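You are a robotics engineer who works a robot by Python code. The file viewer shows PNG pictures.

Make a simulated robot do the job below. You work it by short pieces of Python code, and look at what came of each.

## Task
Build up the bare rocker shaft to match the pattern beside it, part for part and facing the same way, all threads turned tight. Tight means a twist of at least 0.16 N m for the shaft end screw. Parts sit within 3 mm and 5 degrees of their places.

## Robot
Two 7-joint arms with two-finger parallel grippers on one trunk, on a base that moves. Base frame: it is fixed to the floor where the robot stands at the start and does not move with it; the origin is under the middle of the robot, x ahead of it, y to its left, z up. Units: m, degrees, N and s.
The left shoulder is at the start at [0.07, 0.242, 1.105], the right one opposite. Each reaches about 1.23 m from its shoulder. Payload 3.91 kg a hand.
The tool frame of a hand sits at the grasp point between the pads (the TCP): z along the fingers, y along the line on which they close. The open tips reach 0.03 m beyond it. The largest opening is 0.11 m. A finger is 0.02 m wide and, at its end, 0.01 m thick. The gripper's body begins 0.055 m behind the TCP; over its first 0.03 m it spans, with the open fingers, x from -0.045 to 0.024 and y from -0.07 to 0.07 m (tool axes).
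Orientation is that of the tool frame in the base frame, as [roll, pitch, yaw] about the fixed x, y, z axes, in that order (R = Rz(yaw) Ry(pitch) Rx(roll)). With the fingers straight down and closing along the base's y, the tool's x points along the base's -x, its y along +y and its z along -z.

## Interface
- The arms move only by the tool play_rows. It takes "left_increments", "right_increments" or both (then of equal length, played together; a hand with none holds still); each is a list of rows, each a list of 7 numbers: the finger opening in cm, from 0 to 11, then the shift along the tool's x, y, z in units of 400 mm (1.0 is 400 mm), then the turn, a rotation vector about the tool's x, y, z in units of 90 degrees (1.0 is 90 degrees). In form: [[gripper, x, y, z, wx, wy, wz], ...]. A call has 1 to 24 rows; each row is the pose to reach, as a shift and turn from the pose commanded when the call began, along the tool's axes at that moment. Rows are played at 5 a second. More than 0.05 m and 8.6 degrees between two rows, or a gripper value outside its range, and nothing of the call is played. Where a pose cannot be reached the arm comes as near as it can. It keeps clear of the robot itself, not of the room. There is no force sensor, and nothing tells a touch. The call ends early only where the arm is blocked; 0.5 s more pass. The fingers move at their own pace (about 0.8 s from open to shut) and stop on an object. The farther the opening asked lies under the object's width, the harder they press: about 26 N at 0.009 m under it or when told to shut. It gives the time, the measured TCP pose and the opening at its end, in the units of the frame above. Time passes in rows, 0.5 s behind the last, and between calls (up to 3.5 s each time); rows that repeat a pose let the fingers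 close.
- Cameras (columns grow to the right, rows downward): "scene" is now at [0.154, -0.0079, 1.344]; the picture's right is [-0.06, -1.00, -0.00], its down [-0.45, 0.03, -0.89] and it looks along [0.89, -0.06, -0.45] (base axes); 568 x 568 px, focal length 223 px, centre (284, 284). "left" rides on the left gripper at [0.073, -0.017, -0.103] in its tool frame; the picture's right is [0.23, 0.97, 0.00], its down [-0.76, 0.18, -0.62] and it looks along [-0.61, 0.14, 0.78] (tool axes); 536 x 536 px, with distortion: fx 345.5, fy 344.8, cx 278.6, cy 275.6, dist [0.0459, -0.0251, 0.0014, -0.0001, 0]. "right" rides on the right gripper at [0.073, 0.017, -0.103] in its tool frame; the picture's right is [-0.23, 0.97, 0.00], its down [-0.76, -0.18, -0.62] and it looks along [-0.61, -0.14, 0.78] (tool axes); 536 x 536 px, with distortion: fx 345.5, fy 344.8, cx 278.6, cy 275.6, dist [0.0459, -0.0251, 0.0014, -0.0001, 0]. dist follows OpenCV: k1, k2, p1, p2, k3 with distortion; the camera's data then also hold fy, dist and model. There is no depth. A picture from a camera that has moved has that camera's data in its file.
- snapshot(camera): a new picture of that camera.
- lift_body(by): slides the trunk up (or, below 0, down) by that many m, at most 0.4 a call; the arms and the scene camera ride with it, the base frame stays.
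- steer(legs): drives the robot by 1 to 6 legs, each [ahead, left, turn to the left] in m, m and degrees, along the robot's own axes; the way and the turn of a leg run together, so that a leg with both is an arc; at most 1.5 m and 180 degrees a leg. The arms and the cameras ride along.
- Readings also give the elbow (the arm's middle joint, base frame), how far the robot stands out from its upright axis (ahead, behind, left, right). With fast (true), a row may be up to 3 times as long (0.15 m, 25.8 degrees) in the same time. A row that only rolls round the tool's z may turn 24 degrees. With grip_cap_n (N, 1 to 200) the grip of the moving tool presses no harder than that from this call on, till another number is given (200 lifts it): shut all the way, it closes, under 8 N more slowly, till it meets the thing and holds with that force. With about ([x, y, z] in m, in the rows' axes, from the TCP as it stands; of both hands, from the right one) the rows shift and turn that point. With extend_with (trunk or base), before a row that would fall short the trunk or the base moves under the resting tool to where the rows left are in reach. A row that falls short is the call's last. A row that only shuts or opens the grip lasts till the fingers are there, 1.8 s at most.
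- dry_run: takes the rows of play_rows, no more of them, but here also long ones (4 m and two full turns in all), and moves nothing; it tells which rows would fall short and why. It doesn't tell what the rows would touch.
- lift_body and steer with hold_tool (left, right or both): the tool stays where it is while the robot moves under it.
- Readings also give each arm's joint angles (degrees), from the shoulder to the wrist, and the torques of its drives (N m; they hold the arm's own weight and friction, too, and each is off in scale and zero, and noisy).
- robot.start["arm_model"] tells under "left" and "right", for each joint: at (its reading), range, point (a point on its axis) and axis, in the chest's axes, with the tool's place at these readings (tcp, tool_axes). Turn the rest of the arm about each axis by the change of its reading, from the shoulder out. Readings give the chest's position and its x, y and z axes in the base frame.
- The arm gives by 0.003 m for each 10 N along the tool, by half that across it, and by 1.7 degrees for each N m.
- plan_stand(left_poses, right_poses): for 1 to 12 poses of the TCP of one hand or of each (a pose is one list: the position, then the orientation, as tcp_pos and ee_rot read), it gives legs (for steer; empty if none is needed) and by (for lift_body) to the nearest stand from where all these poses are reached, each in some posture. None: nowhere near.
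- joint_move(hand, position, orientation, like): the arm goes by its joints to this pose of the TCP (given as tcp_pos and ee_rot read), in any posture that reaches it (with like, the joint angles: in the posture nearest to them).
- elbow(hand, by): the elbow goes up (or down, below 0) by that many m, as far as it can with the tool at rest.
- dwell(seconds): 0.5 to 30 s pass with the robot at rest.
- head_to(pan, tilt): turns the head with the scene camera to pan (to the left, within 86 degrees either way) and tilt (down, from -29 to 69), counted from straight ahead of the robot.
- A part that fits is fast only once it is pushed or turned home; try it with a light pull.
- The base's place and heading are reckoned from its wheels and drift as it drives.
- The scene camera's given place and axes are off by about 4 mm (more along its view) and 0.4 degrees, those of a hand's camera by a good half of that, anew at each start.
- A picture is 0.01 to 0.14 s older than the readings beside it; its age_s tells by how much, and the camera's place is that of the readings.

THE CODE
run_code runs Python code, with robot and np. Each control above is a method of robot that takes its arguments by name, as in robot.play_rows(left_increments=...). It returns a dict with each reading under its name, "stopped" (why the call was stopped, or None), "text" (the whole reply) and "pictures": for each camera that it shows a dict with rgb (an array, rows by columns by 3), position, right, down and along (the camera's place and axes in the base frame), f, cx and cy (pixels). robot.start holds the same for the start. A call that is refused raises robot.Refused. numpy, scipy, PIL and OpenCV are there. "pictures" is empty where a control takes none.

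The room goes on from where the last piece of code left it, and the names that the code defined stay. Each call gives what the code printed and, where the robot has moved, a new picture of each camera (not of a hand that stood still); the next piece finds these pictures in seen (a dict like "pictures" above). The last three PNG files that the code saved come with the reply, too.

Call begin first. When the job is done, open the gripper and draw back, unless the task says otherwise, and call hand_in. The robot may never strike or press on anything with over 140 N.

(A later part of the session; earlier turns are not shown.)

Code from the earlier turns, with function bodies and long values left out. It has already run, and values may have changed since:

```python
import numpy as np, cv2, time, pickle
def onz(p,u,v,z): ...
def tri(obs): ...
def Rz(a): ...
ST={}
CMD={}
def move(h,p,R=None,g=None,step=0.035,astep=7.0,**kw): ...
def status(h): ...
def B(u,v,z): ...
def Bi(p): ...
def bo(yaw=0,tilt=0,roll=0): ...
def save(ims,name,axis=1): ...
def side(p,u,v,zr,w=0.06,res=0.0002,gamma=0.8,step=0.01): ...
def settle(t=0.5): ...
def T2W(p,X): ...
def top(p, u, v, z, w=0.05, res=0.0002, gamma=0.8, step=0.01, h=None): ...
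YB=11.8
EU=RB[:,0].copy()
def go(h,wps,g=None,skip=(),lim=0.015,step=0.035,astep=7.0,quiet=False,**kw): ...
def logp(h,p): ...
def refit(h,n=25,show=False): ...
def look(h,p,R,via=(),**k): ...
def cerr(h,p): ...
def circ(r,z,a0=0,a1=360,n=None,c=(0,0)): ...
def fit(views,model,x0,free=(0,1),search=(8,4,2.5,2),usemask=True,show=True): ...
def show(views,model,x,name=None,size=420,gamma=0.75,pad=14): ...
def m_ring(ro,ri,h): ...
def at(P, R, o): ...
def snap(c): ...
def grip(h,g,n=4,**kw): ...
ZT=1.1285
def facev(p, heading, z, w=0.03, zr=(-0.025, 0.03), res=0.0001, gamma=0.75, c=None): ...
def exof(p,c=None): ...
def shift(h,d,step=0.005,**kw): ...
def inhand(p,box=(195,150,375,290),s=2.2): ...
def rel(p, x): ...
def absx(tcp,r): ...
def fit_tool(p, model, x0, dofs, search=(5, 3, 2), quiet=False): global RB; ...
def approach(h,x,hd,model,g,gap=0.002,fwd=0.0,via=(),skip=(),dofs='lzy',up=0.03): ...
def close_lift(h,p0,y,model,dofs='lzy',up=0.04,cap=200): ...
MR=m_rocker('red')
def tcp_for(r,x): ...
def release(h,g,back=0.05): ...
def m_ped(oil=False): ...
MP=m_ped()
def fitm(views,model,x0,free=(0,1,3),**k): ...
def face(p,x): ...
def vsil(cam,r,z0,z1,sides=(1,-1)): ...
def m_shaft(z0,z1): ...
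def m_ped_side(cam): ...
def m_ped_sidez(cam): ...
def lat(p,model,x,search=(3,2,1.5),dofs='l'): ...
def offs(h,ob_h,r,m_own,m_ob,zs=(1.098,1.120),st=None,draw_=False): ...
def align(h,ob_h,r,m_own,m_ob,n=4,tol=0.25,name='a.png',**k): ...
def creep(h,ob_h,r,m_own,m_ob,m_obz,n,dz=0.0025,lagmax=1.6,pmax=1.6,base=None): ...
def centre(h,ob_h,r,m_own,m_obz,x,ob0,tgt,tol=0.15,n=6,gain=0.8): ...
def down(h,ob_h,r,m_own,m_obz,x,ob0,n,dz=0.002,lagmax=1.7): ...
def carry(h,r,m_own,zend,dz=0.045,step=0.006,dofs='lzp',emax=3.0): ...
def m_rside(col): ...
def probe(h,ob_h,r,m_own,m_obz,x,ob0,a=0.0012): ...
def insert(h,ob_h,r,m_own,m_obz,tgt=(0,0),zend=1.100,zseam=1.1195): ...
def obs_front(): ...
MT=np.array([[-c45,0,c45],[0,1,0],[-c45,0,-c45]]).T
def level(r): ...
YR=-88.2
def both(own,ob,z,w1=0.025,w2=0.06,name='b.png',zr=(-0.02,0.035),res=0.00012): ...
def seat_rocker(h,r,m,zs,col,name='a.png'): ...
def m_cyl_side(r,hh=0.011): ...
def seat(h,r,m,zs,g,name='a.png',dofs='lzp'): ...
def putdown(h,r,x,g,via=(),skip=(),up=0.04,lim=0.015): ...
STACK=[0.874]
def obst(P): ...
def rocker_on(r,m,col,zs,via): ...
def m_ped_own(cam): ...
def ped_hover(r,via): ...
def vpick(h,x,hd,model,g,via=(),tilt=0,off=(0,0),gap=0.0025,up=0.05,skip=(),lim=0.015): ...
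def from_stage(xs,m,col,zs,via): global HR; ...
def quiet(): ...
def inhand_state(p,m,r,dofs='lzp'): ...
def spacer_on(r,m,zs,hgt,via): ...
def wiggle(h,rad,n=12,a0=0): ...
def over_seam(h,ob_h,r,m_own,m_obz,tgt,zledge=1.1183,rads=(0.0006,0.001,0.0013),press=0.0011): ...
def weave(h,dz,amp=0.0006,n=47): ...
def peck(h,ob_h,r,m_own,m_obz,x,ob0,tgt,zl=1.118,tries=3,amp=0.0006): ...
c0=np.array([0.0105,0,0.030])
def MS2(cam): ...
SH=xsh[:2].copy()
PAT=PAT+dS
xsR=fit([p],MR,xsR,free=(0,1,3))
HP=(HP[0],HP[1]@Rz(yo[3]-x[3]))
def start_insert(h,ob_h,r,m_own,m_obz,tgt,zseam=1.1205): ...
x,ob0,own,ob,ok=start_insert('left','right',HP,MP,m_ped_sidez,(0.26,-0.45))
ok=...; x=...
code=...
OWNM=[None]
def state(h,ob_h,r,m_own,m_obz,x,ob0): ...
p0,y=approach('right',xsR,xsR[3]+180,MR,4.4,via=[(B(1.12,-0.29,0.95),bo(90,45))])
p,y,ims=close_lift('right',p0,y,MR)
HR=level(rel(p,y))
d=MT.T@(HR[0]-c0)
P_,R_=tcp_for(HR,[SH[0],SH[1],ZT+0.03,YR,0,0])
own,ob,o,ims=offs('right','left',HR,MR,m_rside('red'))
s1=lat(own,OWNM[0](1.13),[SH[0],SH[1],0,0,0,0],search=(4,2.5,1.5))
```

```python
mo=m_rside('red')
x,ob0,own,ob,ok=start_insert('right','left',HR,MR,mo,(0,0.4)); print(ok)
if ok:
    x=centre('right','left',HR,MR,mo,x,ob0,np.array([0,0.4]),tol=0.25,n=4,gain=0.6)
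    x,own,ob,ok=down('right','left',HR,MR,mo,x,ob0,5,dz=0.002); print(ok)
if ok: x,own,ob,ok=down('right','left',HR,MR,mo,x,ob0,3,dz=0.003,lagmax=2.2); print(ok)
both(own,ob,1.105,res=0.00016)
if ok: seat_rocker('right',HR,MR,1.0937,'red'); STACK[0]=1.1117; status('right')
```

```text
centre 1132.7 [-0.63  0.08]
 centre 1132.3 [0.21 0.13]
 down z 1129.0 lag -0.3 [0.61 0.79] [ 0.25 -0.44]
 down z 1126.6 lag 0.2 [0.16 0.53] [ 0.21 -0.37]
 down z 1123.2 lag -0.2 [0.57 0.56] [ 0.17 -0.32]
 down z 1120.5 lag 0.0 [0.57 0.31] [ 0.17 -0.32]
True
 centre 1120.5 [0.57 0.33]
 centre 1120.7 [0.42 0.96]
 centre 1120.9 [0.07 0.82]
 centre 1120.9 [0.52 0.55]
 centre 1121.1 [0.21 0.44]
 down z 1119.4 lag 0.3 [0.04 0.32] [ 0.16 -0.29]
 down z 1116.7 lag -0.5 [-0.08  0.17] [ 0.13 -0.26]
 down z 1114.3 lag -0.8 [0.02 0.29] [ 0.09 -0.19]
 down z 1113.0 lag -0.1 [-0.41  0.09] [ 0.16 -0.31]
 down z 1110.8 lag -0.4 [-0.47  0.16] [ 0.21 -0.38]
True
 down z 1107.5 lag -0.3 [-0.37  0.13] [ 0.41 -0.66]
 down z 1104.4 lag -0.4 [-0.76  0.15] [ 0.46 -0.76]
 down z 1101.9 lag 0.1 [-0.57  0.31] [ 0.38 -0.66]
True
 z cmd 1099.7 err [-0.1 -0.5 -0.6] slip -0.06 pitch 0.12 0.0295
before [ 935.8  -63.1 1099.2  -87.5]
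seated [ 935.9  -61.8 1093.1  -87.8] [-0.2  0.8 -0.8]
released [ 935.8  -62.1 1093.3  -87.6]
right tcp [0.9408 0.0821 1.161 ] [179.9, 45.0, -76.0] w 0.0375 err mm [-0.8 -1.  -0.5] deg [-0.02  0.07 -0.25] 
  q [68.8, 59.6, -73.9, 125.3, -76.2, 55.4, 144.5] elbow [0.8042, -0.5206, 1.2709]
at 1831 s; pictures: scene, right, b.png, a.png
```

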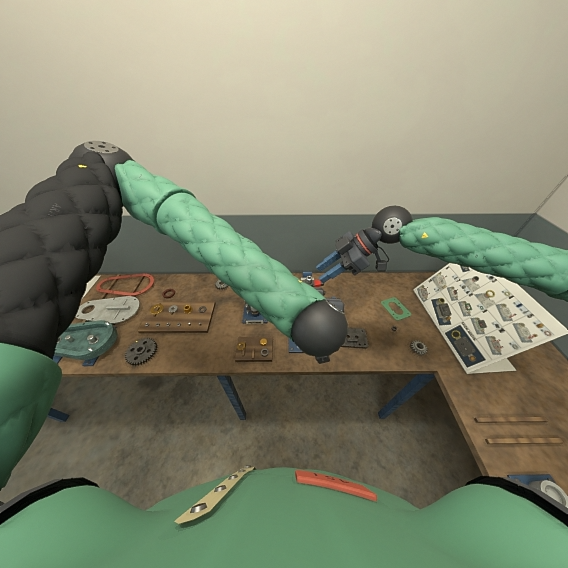

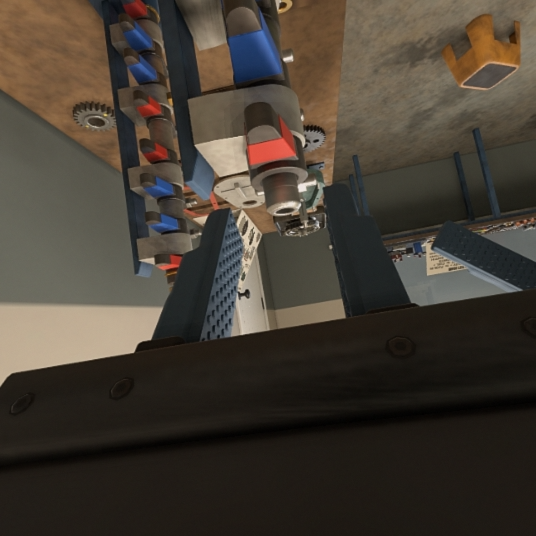

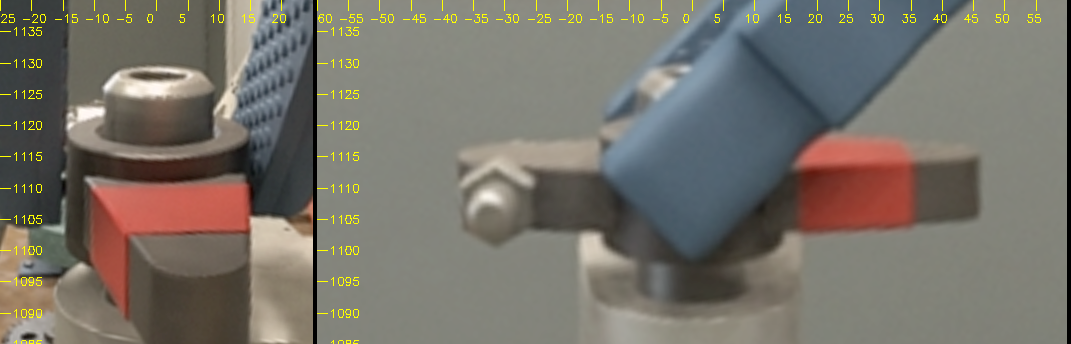

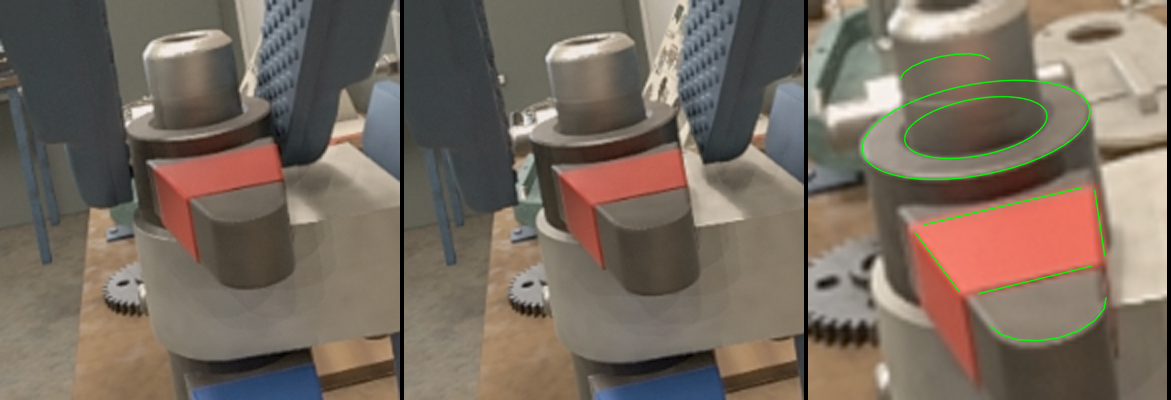

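```python
go('right',[(B(0.94,-0.17,1.20),bo(90,45))],g=11,quiet=True)
pl1=look('left',B(0.86,0.13,0.86),bo(0,35),via=[(B(0.82,-0.05,0.95),bo(-5,45)),(B(0.82,0.10,0.92),bo(0,45))],g=10)
pr1=look('right',B(1.075,0.055,1.185),bo(88,58),via=[(B(1.07,-0.12,1.24),bo(88,55))],g=11)
save([side(pr1,PAT[0],PAT[1],(1.085,1.155),w=0.035,res=0.0001,step=0.005)],'a.png')
save([top(pl1,0.905,0.13,0.785,w=0.08,h=0.055,res=0.00016)],'b.png'); status('left'); status('right')
```

```text
left tcp [0.8171 0.3044 0.8575] [-179.8, 35.0, -167.9] w 0.0997 err mm [ 1.5  1.2 -2.4] deg [-0.16 -0.02  0.19] 
  q [75.5, 38.4, -125.1, 128.9, 14.9, -77.6, 114.7] elbow [0.6838, 0.7244, 1.2433]
right tcp [1.0398 0.2745 1.1851] [179.6, 58.2, -80.4] w 0.1097 err mm [-0.9  0.7  0.2] deg [0.16 0.23 0.1 ] 
  q [70.7, 39.2, -74.4, 107.0, -75.3, 44.8, 146.2] elbow [0.9036, -0.3603, 1.2372]
at 1841 s; pictures: scene, right, left, a.png, b.png
```

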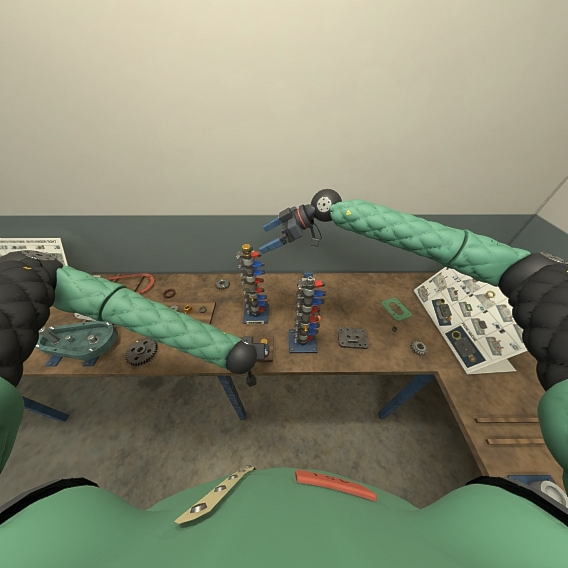

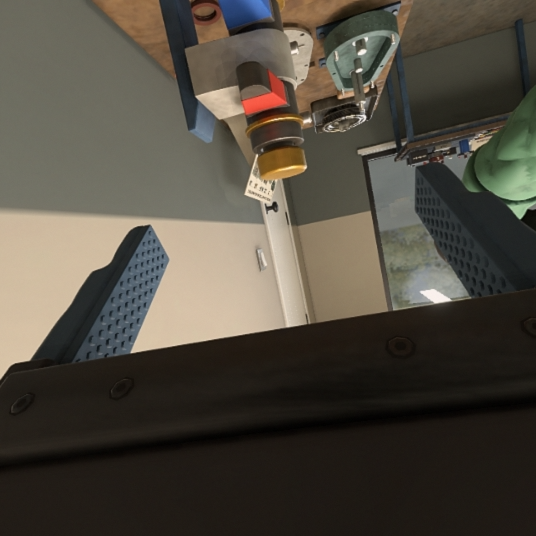

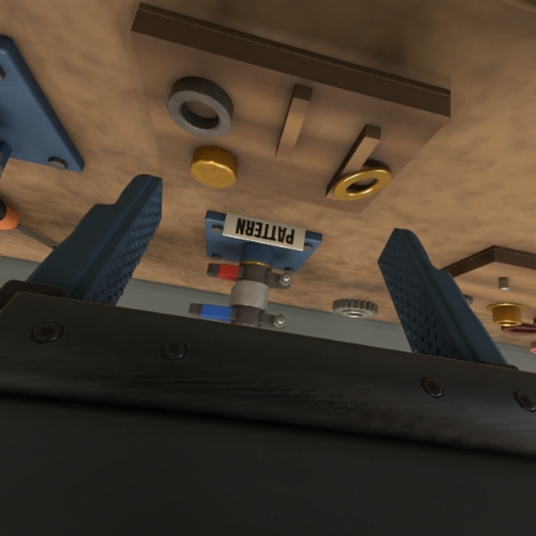

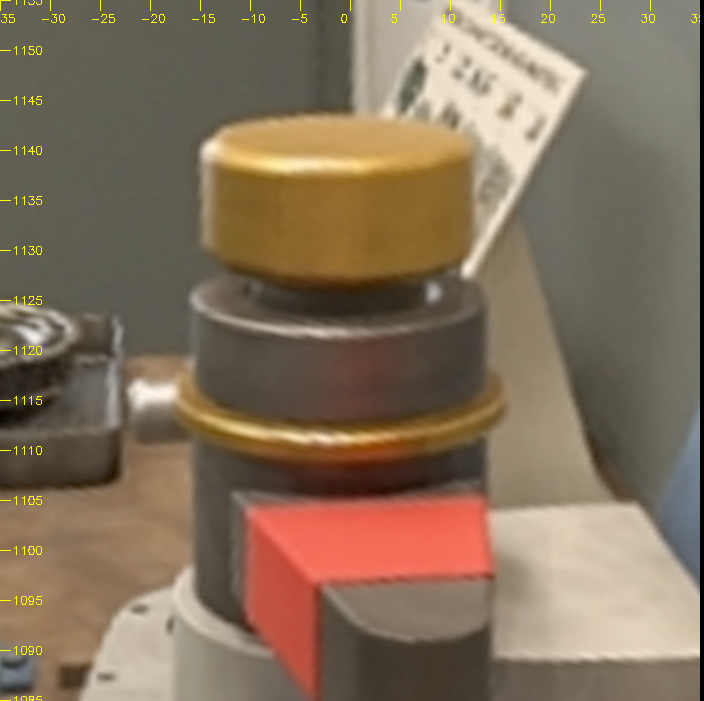

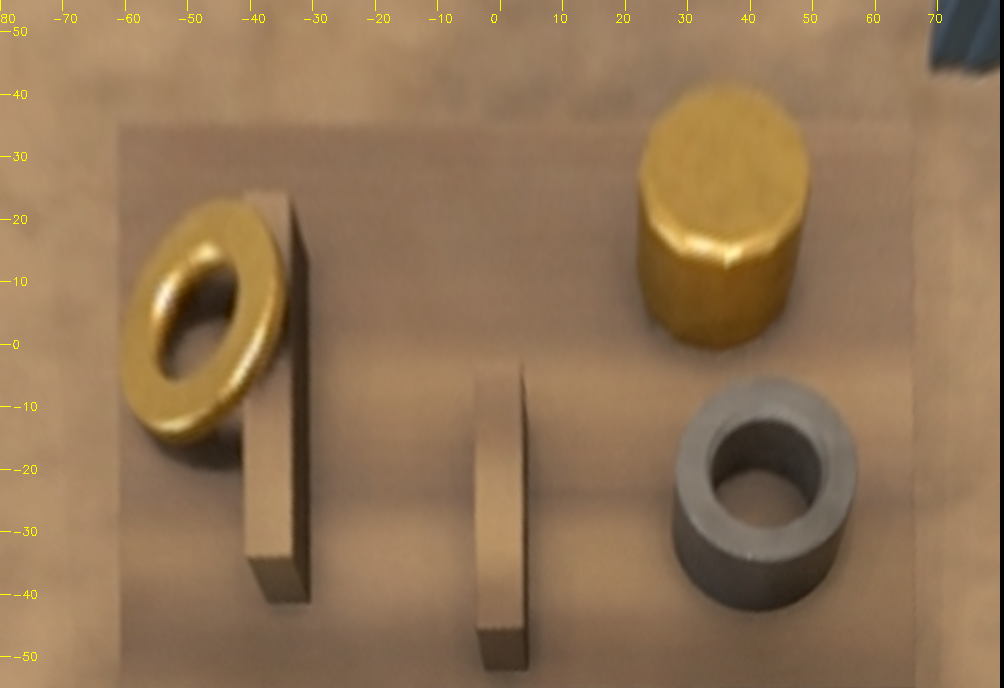

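```python
go('right',[(B(1.07,-0.12,1.24),bo(88,55)),(B(0.96,-0.25,1.20),bo(90,45))],g=11)
pl2=look('left',B(0.909,0.20,0.85),bo(-90,20),via=[(B(0.86,0.20,0.90),bo(-40,30))],g=6); status('left')
MW=m_ring(0.0166,0.0092,0.003)
save([inhand(pl2,(190,40,380,230),3),top(pl2,0.909,0.18,0.783,w=0.035,res=0.00013)],'a.png')
```

```text
left tcp [0.8503 0.3832 0.8489] [-180.0, 20.1, 101.9] w 0.0598 err mm [ 1.2  1.5 -1. ] deg [-0.09 -0.02  0.1 ] 
  q [82.5, 50.9, -122.7, 116.5, 73.7, -39.5, -21.2] elbow [0.6039, 0.802, 1.3075]
at 1849 s; pictures: scene, right, left, a.png
```

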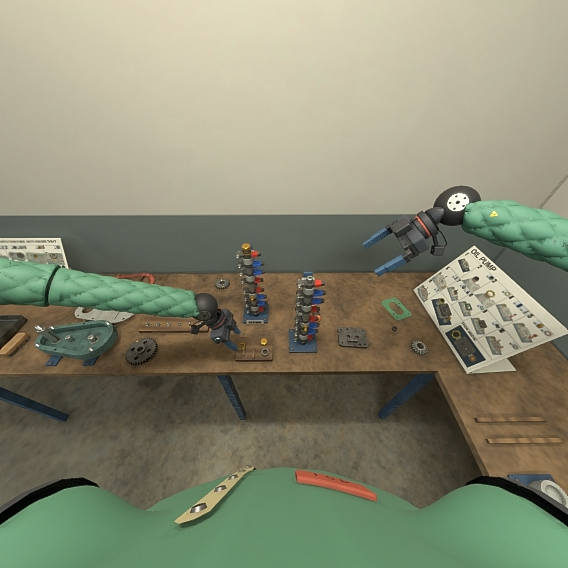

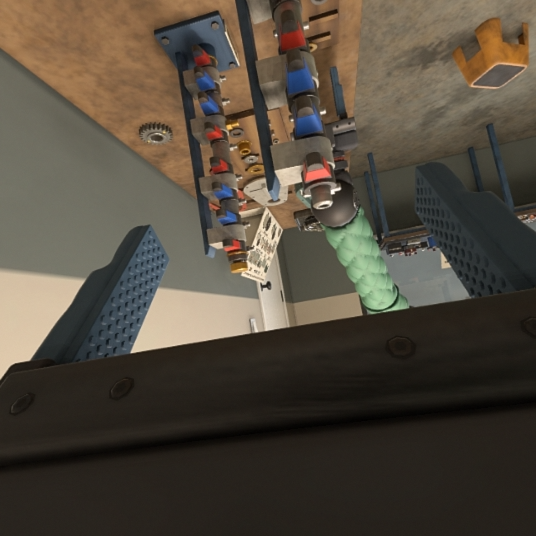

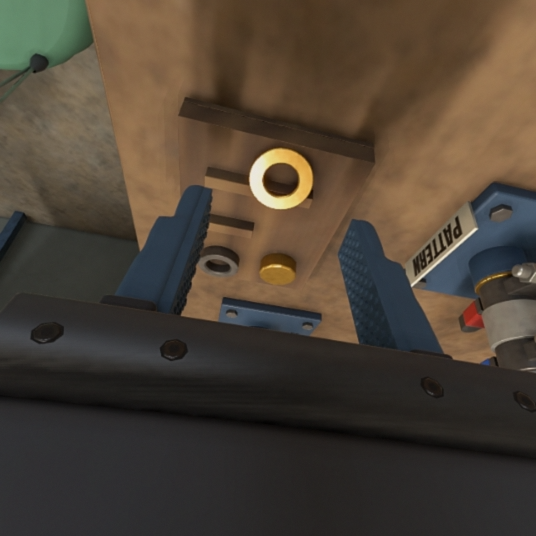

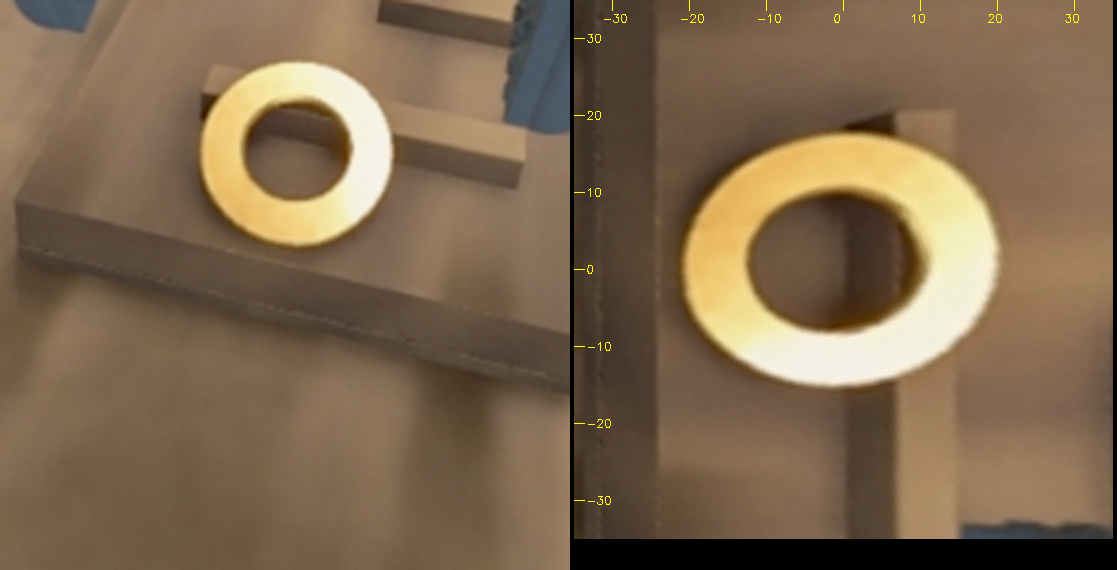

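```python
C_,e=tri([(pl1,361.5,184),(pl2,281,179)]); print(Bi(C_),e)
def MW2(cam):
    return [circ(0.0163,0.003),circ(0.0094,0.003)]
best=[]
for t0 in(-20,-30,-40):
    x0=np.r_[Bi(C_)-0.003*np.array([0,-np.sin(np.radians(t0)),np.cos(np.radians(t0))]),0,t0,0]
    best.append(fit([pl1,pl2],MW2,x0,free=(0,1,2,4,5),search=(4,2.5,1.5,1.5)))
xw=best[1]; show([pl1,pl2],MW2,xw,'a.png',size=400)
for a,b in[((373,136),(206,176)),((363,134),(207,168))]: print(tri([(pl1,*a),(pl2,*b)]))
print('ridge near end top corners',Bi(onz(pl2,205.5,176,0.783)),Bi(onz(pl2,207,167.5,0.783)))
```

```text
[0.9111 0.1797 0.7815] [0.001, 0.001]
fit [910.2 179.7 779.7   0.  -20.    2.3] res px 0.25 n 196
fit [910.3 178.5 778.5   0.  -22.8   3.3] res px 0.23 n 196
fit [910.8 177.7 778.9   0.  -33.4  -6.5] res px 0.24 n 196
(array([0.82  , 0.3438, 0.7805]), [0.0015, 0.0015])
(array([0.8219, 0.3424, 0.7761]), [0.0046, 0.0046])
ridge near end top corners [0.8722 0.1727 0.783 ] [0.8727 0.1786 0.783 ]
at 1849 s; pictures: a.png
```

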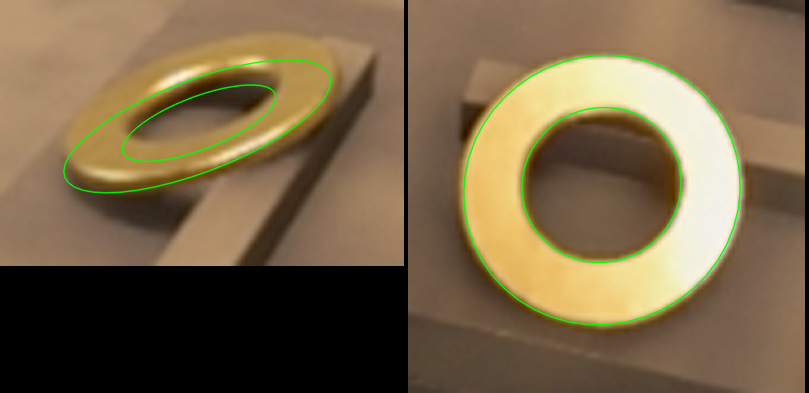

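```python
def MW3(cam):
    a=np.degrees(np.arctan2(cam[1],cam[0])); el=np.degrees(np.arctan2(cam[2],np.hypot(cam[0],cam[1])))
    if el>55: return [circ(0.0166,0.0015),circ(0.0092,0.0015)]
    return [circ(0.0164,0.0027,a+95,a+265),circ(0.0164,0.0003,a-80,a+80)]
ims=[]
for t0 in(-18,-24,-30):
    x0=[0.9111,0.1785,0.7795,0,t0,0]; y=fit([pl1],MW3,x0,free=(1,2,4),search=(5,3,2,1.5)); ims+=show([pl1],MW3,y,size=330)
y2=fit([pl2],MW3,y,free=(0,1,2),search=(5,3,2,1.5)); y2=fit([pl2],MW3,y2,free=(0,1,2,4),search=(3,2,1.5)); ims+=show([pl2],MW3,y2,size=330); save(ims,'a.png')
# tray height from corners seen in both views
for a,b in[((448,115),(179,114)),((361,212),(373,162))]: X,e=tri([(pl1,*a),(pl2,*b)]); print(Bi(X),e)
```

```text
fit [911.1 178.6 781.8   0.  -19.    0. ] res px 0.05 n 45
fit [911.1 177.8 780.    0.  -32.2   0. ] res px 0.25 n 45
fit [911.1 177.9 780.    0.  -32.3   0. ] res px 0.24 n 45
fit [910.9 175.8 776.5   0.  -32.3   0. ] res px 0.48 n 98
fit [910.3 179.4 780.    0.  -19.3   0. ] res px 0.23 n 98
[0.8581 0.1969 0.7735] [0.0011, 0.0011]
[0.9538 0.1977 0.7747] [0.0007, 0.0007]
at 1849 s; pictures: a.png
```

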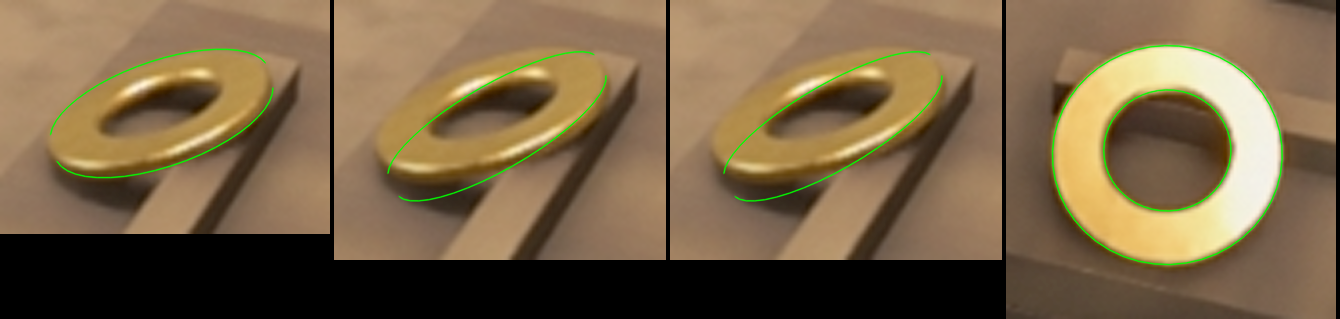

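```python
xw=np.array([0.9105,0.179,0.7805,0,-19.2,0]); R=bo(-90,0); TIP=np.array([0.0005,0,0.030])
go('left',[(at(B(0.9105,0.185,0.81),R,TIP),R)],g=4.4); settle(); p=snap('left'); logp('left',p); refit('left',n=3)
y=fit([p],MW3,xw,free=(0,1),search=(6,3,2)); print(cerr('left',p)); e=p['tcp'][0]-CMD['left'][0]
move('left',at(B(y[0],y[1]+0.006,0.786),R,TIP)-e,R,step=0.006); settle(); p=snap('left'); y=fit([p],MW3,y,free=(0,1),search=(5,3,2)); print(cerr('left',p),'tip',Bi(T2W(p,TIP)),(rel(p,y)[0]*1000).round(1))
save([inhand(p,(190,120,380,290),3)]+show([p],MW3,y,size=300),'a.png'); status('left')
```

```text
fit [910.6 178.8 780.5   0.  -19.2   0. ] res px 0.25 n 98
(array([-0.6, -1.5,  1.1]), array([-0.02, -0.27,  0.02]))
fit [911.  178.8 780.5   0.  -19.2   0. ] res px 0.25 n 98
(array([-0.9, -1.1,  1.5]), array([-0.11,  0.19,  0.05])) tip [0.9102 0.1852 0.7864] [-5.9  0.8 35.9]
left tcp [0.8538 0.3679 0.8161] [-179.8, 0.1, 101.9] w 0.0438 err mm [-0.2 -0.3  1.2] deg [-0.14  0.18  0.1 ] 
  q [83.1, 40.5, -125.9, 114.2, 65.0, -56.4, -6.7] elbow [0.682, 0.7443, 1.2984]
at 1854 s; pictures: scene, left, a.png
```

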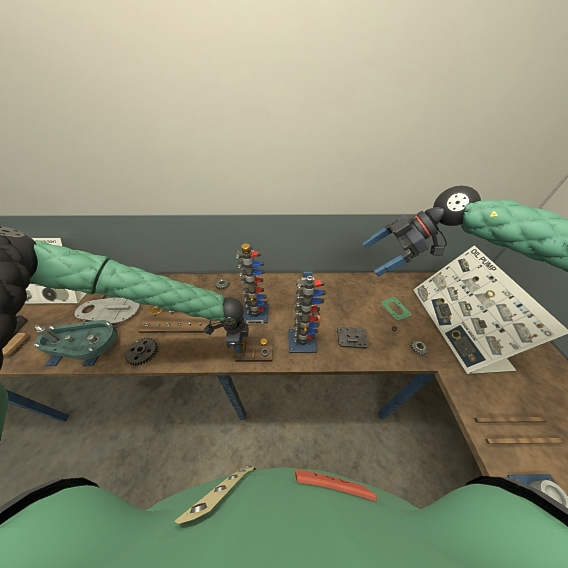

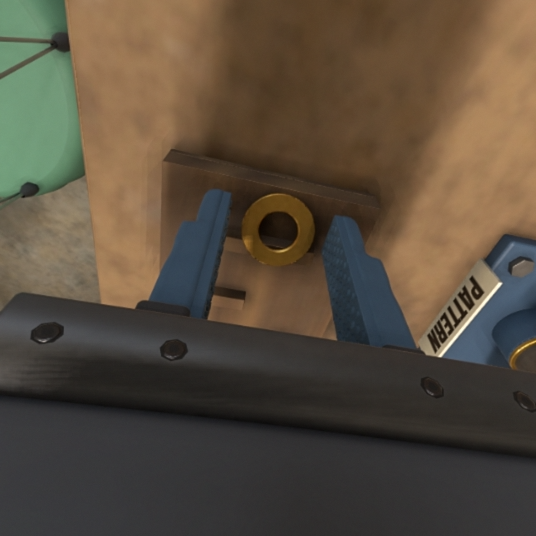

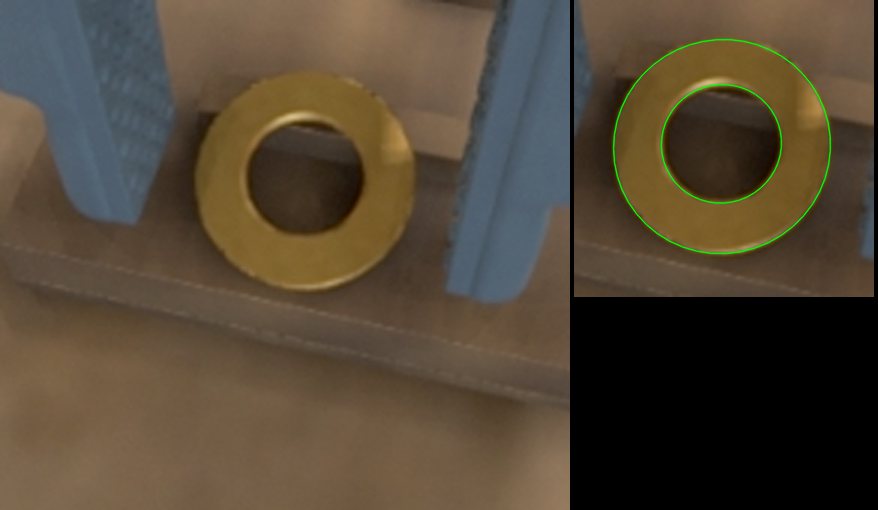

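```python
shift('left',B(0.0006,-0.0006,-0.0097),step=0.003); settle(); p0=snap('left'); y=fit([p0],MW3,y,free=(0,1),search=(4,3,2)); print(cerr('left',p0),'tip',Bi(T2W(p0,TIP)),(rel(p0,y)[0]*1000).round(1))
w=grip('left',0,7,grip_cap_n=20); p1=snap('left'); rw=rel(p0,y)
shift('left',[0,0,0.04],step=0.008); settle(); p=snap('left'); print(w,ST['left_grip_width'])
y=fit([p],MW3,absx(p['tcp'],rw),free=(0,1),search=(4,3,2)); HW=rel(p,y); print((HW[0]*1000).round(1)); y3=fit([p],MW3,y,free=(0,1,2,4,5),search=(3,2,1.5))
save([inhand(p0,(190,140,380,290),2),inhand(p1,(190,140,380,290),2)]+show([p],MW3,y,size=300),'a.png')
```

```text
fit [910.7 179.7 780.5   0.  -19.2   0. ] res px 0.47 n 98
(array([-0.9, -0.6,  1.2]), array([-0.02,  0.18,  0.08])) tip [0.9108 0.1851 0.7764] [-4.9 -0.1 25.9]
0.033 0.033
fit [908.9 179.4 820.1   0.  -19.1  -0.3] res px 0.31 n 84
[-5.3 -0.1 25.9]
fit [908.9 179.5 820.3   0.  -18.3   0.3] res px 0.26 n 84
at 1859 s; pictures: scene, left, a.png
```

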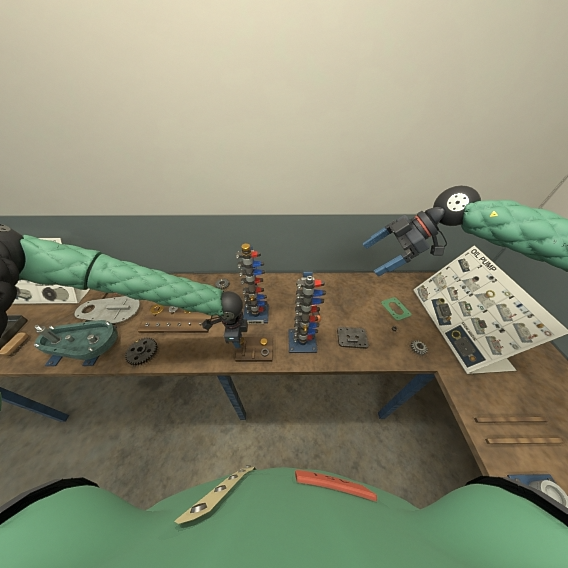

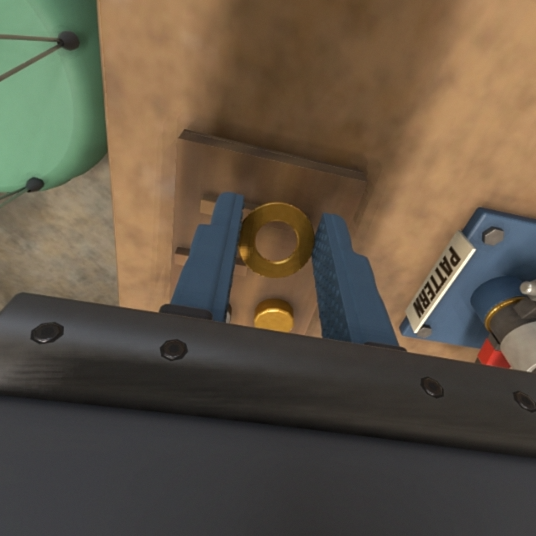

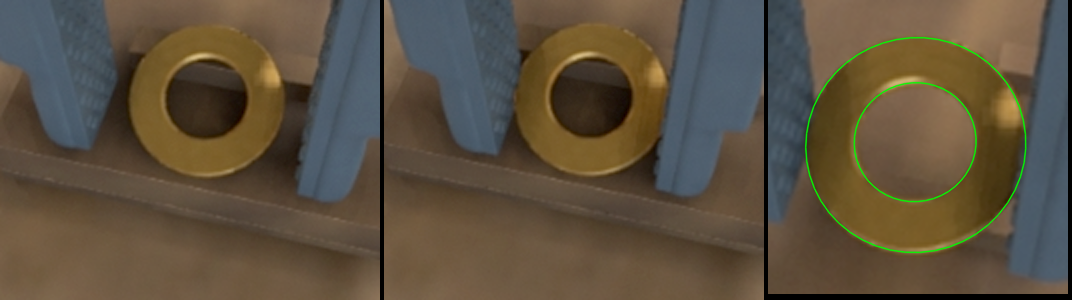

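```python
P_,R_=tcp_for(HW,[SH[0],SH[1],ZT+0.025,0,0,0])
go('left',[(B(0.90,0.18,1.0),bo(-90,0)),(B(0.90,0.16,1.21),bo(-90,-5)),(B(0.93,0.0,1.21),R_),(P_,R_)],step=0.025); settle(); p=snap('left'); logp('left',p); print(cerr('left',p)); refit('left',n=2); status('left')
ob=look('right',B(0.87,-0.165,1.15),bo(55,55),g=11); status('right')
move('left',*tcp_for(HW,[SH[0],SH[1],ZT+0.005,0,0,0]),step=0.006); settle(); own=snap('left'); ob=snap('right'); print(cerr('left',own))
save([top(own,SH[0],SH[1],ZT,w=0.03,res=0.00012,step=0.005),facev(ob,0,ZT,w=0.035,zr=(-0.03,0.03),res=0.00012)],'a.png')
```

```text
near left {'shaft': (0.015, 'hand', 25)}
(array([-2.5, -1.6,  1.9]), array([ 0.01, -0.22, -0.38]))
left tcp [0.9274 0.1252 1.1816] [179.9, -19.2, 101.6] w 0.033 err mm [-0.2 -0.   0.3] deg [ 0.04  0.   -0.22] 
  q [109.3, 12.9, -110.4, 110.8, 103.0, -88.1, 2.0] elbow [0.8155, 0.5238, 1.5367]
right tcp [0.8837 0.017  1.1518] [-179.8, 54.9, -113.0] w 0.1097 err mm [-1.5  0.5  1.6] deg [-0.12 -0.06  0.04] 
  q [6.0, 20.4, 1.4, 143.6, -121.3, 92.7, 164.0] elbow [0.5606, -0.3064, 0.8758]
(array([-0.2,  1.9, -0.1]), array([0.08, 0.38, 0.07]))
at 1875 s; pictures: scene, right, left, a.png
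```

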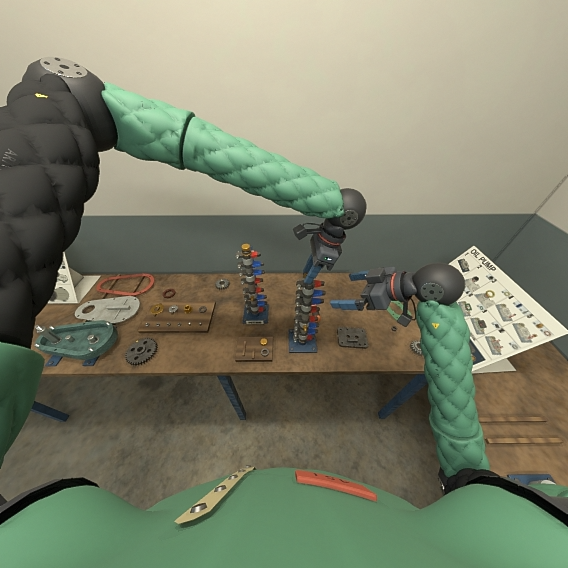

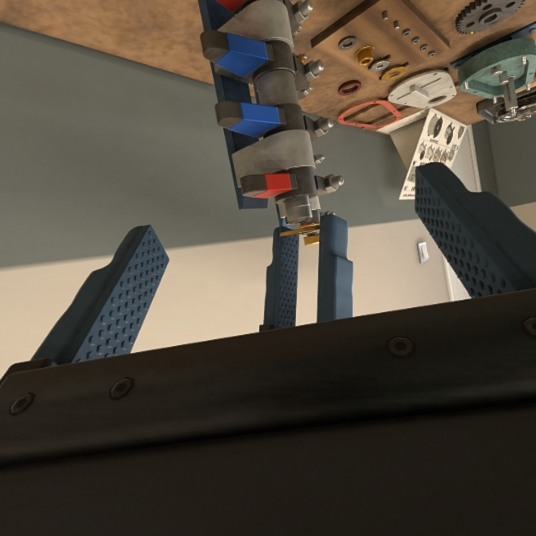

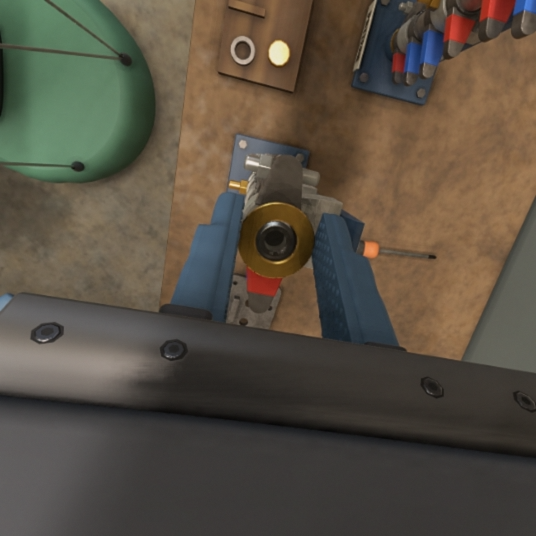

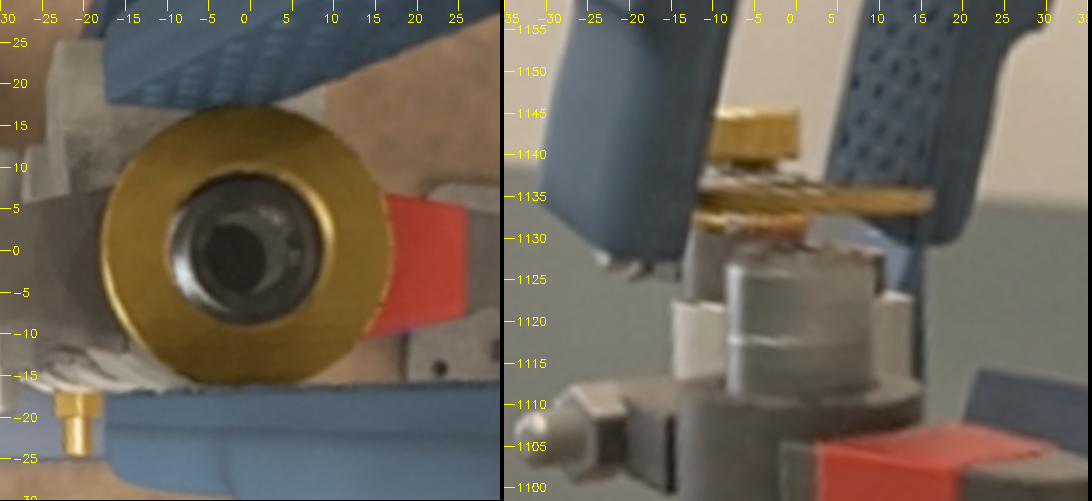

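```python
def wv(z):
    settle(0.5); own=snap('left'); ob=snap('right'); print(round((CMD['left'][0]+CMD['left'][1]@HW[0])[2],4),cerr('left',own)[0])
    return np.concatenate([top(own,SH[0],SH[1],z,w=0.022,res=0.00014,step=0.005),facev(ob,0,1.122,w=0.022,zr=(-0.022,0.022),res=0.00014)],0)
ims=[]
shift('left',B(-0.0002,-0.001,-0.0035),step=0.002); ims.append(wv(ZT))
shift('left',B(0,0,-0.003),step=0.002); ims.append(wv(ZT))
save(ims,'a.png')
```

```text
1.13 [ 0.3  1.3 -1.3]
1.127 [0.8 1.3 0.6]
at 1878 s; pictures: scene, left, a.png
```

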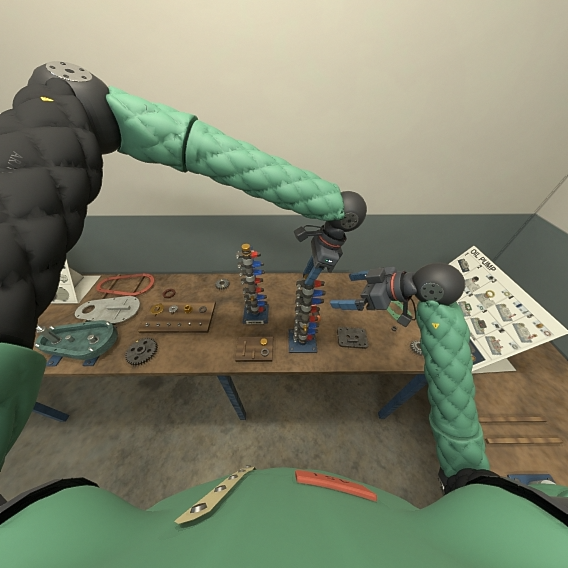

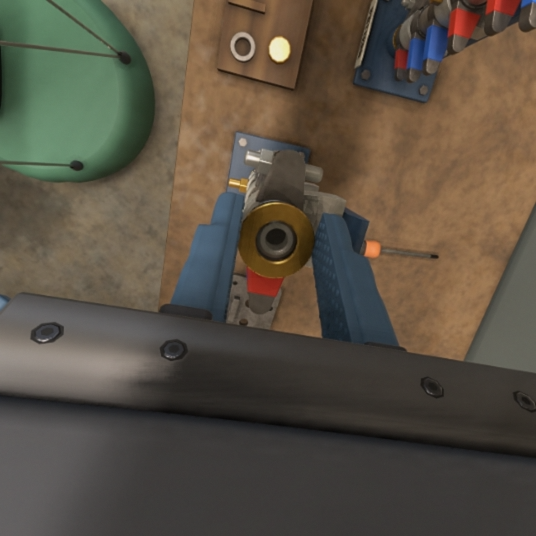

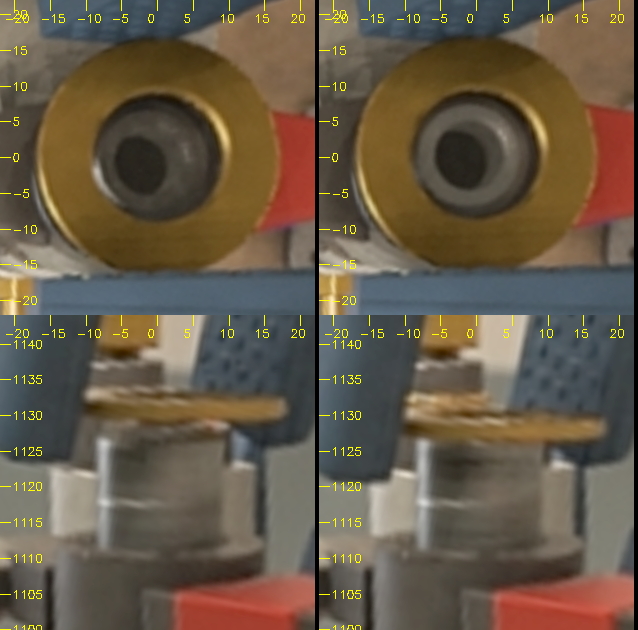

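```python
ims=[]
shift('left',B(-0.0003,0.0002,-0.003),step=0.002); ims.append(wv(1.126))
shift('left',B(0,0,-0.004),step=0.002); ims.append(wv(1.122))
weave('left',0.004,0.0005,n=35); ims.append(wv(1.118))
save(ims,'a.png')
```

```text
1.124 [ 1.1  1.6 -0.1]
1.12 [ 0.3  0.8 -0.3]
1.116 [ 1.2  1.  -1.2]
at 1888 s; pictures: scene, left, a.png
```

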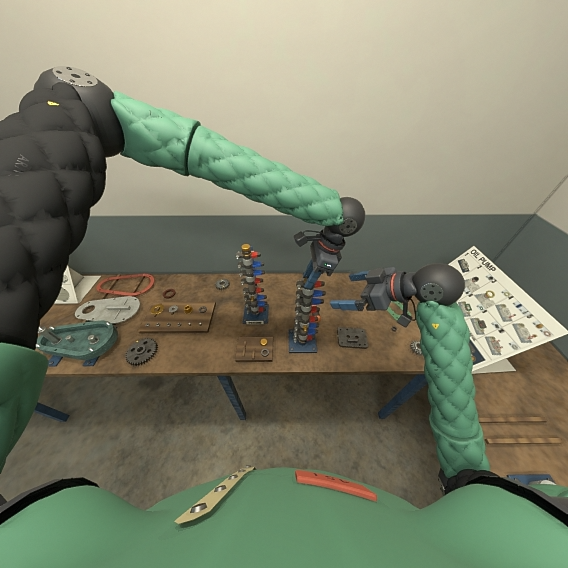

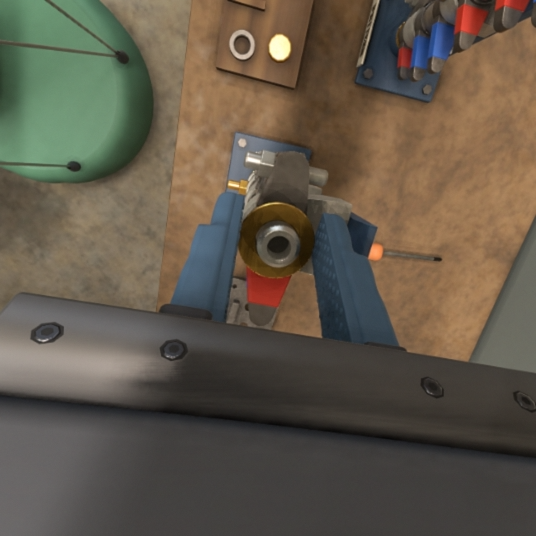

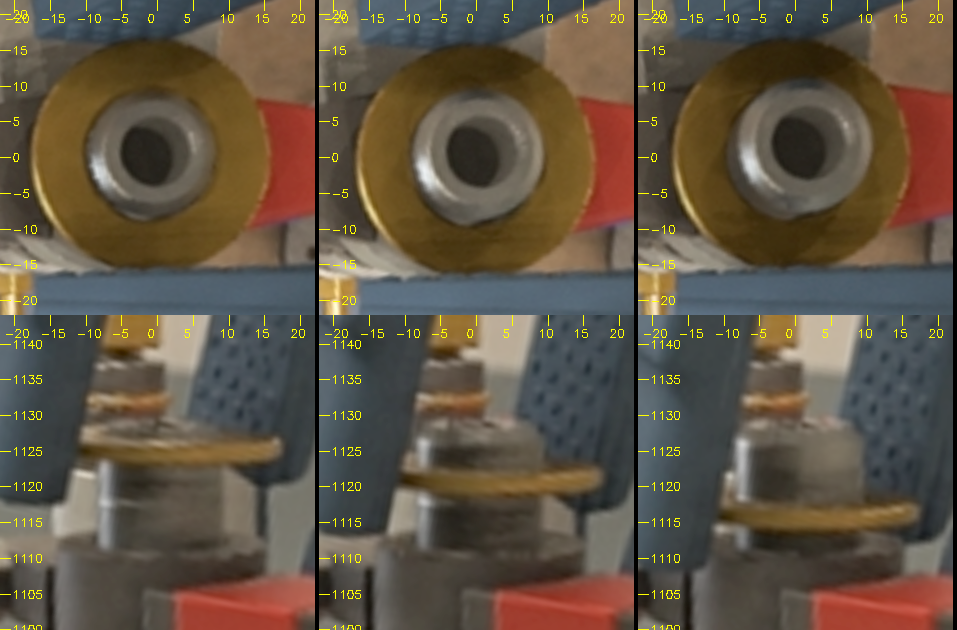

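```python
ims=[]
shift('left',B(0,0,-0.0028),step=0.001); ims.append(wv(1.115))
grip('left',4.0,4,grip_cap_n=200); ims.append(wv(1.115))
shift('left',[0,0,0.05],step=0.008); ims.append(wv(1.115)); STACK[0]=1.1145
save(ims,'a.png')
```

```text
1.1132 [ 1.2  1.8 -0.5]
1.1132 [ 0.9  1.7 -0.4]
1.1632 [ 0.6  1.2 -1.9]
at 1893 s; pictures: scene, left, a.png
```

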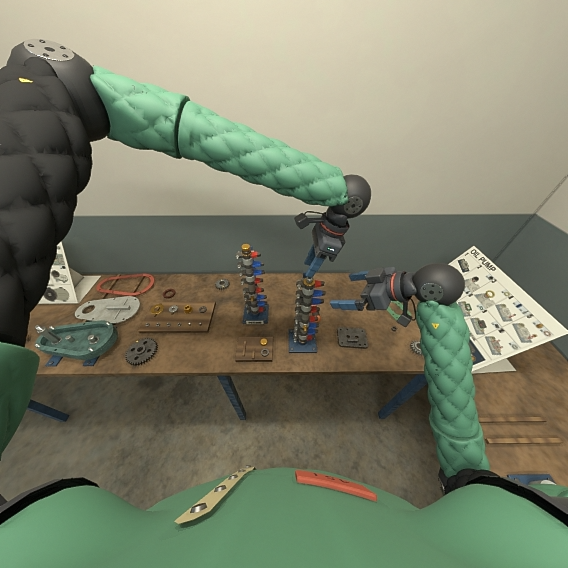

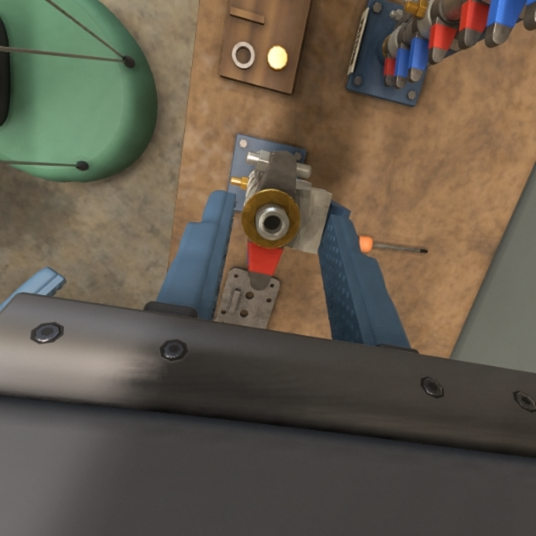

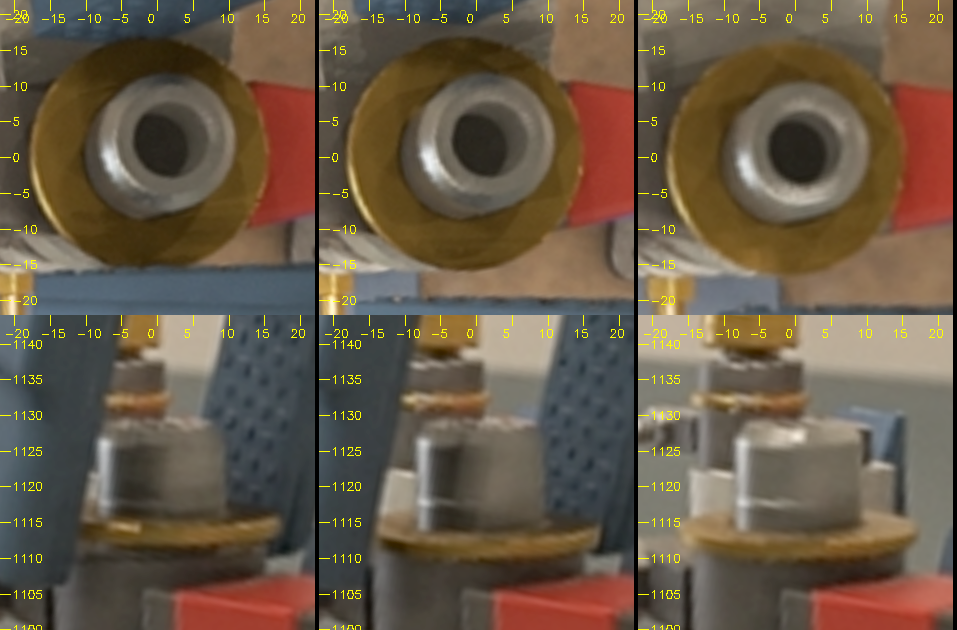

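```python
R=bo(-135,-15)
p=look('left',B(0.882,0.087,0.865),R,via=[(B(0.92,0.06,1.21),bo(-90,-12)),(B(0.89,0.15,1.15),bo(-100,-10)),(B(0.885,0.12,0.93),bo(-125,-15))],g=4.2); status('left'); refit('left',n=2)
def MC(cam):
    a=np.degrees(np.arctan2(cam[1],cam[0]))
    return [circ(0.0147,0.010,a+80,a+280),circ(0.0092,0.010),circ(0.0147,0.0,a-70,a+70)]
def MH(cam):
    a=np.degrees(np.arctan2(cam[1],cam[0]))
    return [circ(0.0134,0.0115,a+80,a+280),circ(0.0134,0.0005,a-70,a+70)]
MC.ring=True; MH.ring=True
xc=fit([p],MC,[0.882,0.087,0.775,0,0,0],free=(0,1),search=(8,4,2.5,2)); xh=fit([p],MH,[0.928,0.094,0.775,0,0,0],free=(0,1),search=(8,4,2.5,2))
save(show([p],MC,xc,size=350)+show([p],MH,xh,size=350),'a.png')
```

```text
near left {'shaft': (0.028, 'hand', 17)}
left tcp [0.8459 0.2673 0.8646] [-179.6, -15.0, 56.8] w 0.0419 err mm [ 0.8  0.7 -0.1] deg [0.16 0.08 0.07] 
  q [86.9, 26.1, -127.3, 119.6, 57.2, -71.8, -29.8] elbow [0.7756, 0.6457, 1.3258]
fit [884.4  86.6 775.    0.    0.    0. ] res px 0.48 n 95
fit [926.2  93.8 775.    0.    0.    0. ] res px 0.42 n 46
at 1898 s; pictures: scene, left, a.png
```

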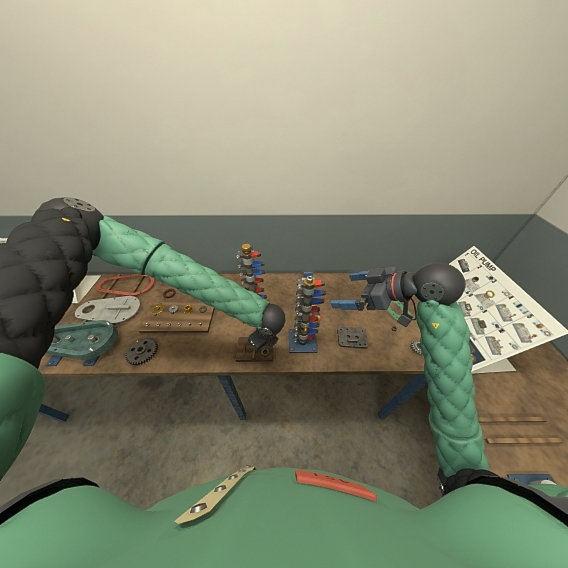

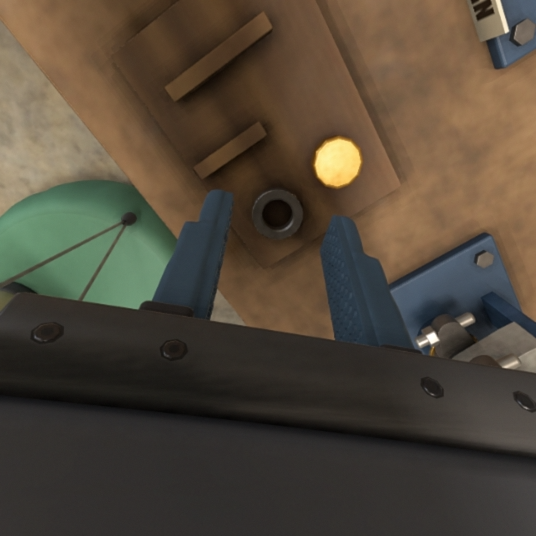

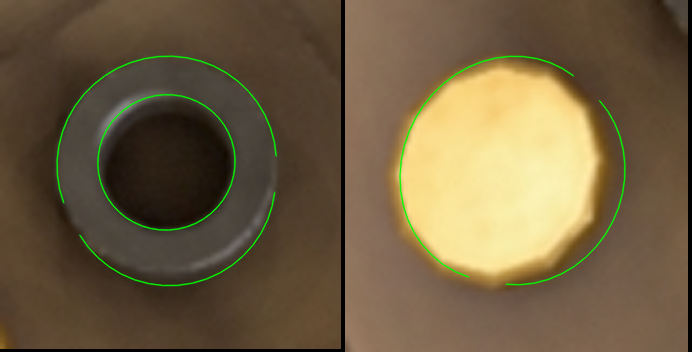

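```python
LC=np.array([-0.0095,0,0.030]); fw=Rz(YB-135)@np.array([1.0,0,0])
def cpos(x,dz): return at(B(*x[:3])+0.004*fw+[0,0,0.0018+dz],R,LC)
go('left',[(cpos(xc,0.016),R)],step=0.015,skip=('bench',)); settle(); p=snap('left'); e=p['tcp'][0]-CMD['left'][0]
def MC(cam):
    a=np.degrees(np.arctan2(cam[1],cam[0]))
    return [circ(0.0146,0.0095,a+80,a+280),circ(0.0146,0.0005,a-70,a+70),circ(0.0092,0.0095,a-70,a+70)]
xc=fit([p],MC,xc,free=(0,1),search=(5,3,2)); im=show([p],MC,xc,size=330); print(Bi(e))
move('left',cpos(xc,0)-e,R,step=0.004); settle(); p0=snap('left'); y=fit([p0],MC,xc,free=(0,1),search=(4,2.5,2)); print('corner',Bi(T2W(p0,LC)),(rel(p0,y)[0]*1000).round(1))
save(im+[inhand(p0,(190,140,380,290),2)]+show([p0],MC,y,size=330),'a.png')
```

```text
near left {'shaft': (0.026, 'hand', 2)}
fit [883.8  85.2 775.    0.    0.    0. ] res px 0.25 n 65
[-0.0012 -0.0014 -0.0009]
fit [884.2  86.5 775.    0.    0.    0. ] res px 0.24 n 65
corner [0.8821 0.0836 0.7774] [-6.8 -0.6 33.3]
at 1902 s; pictures: scene, left, a.png
```

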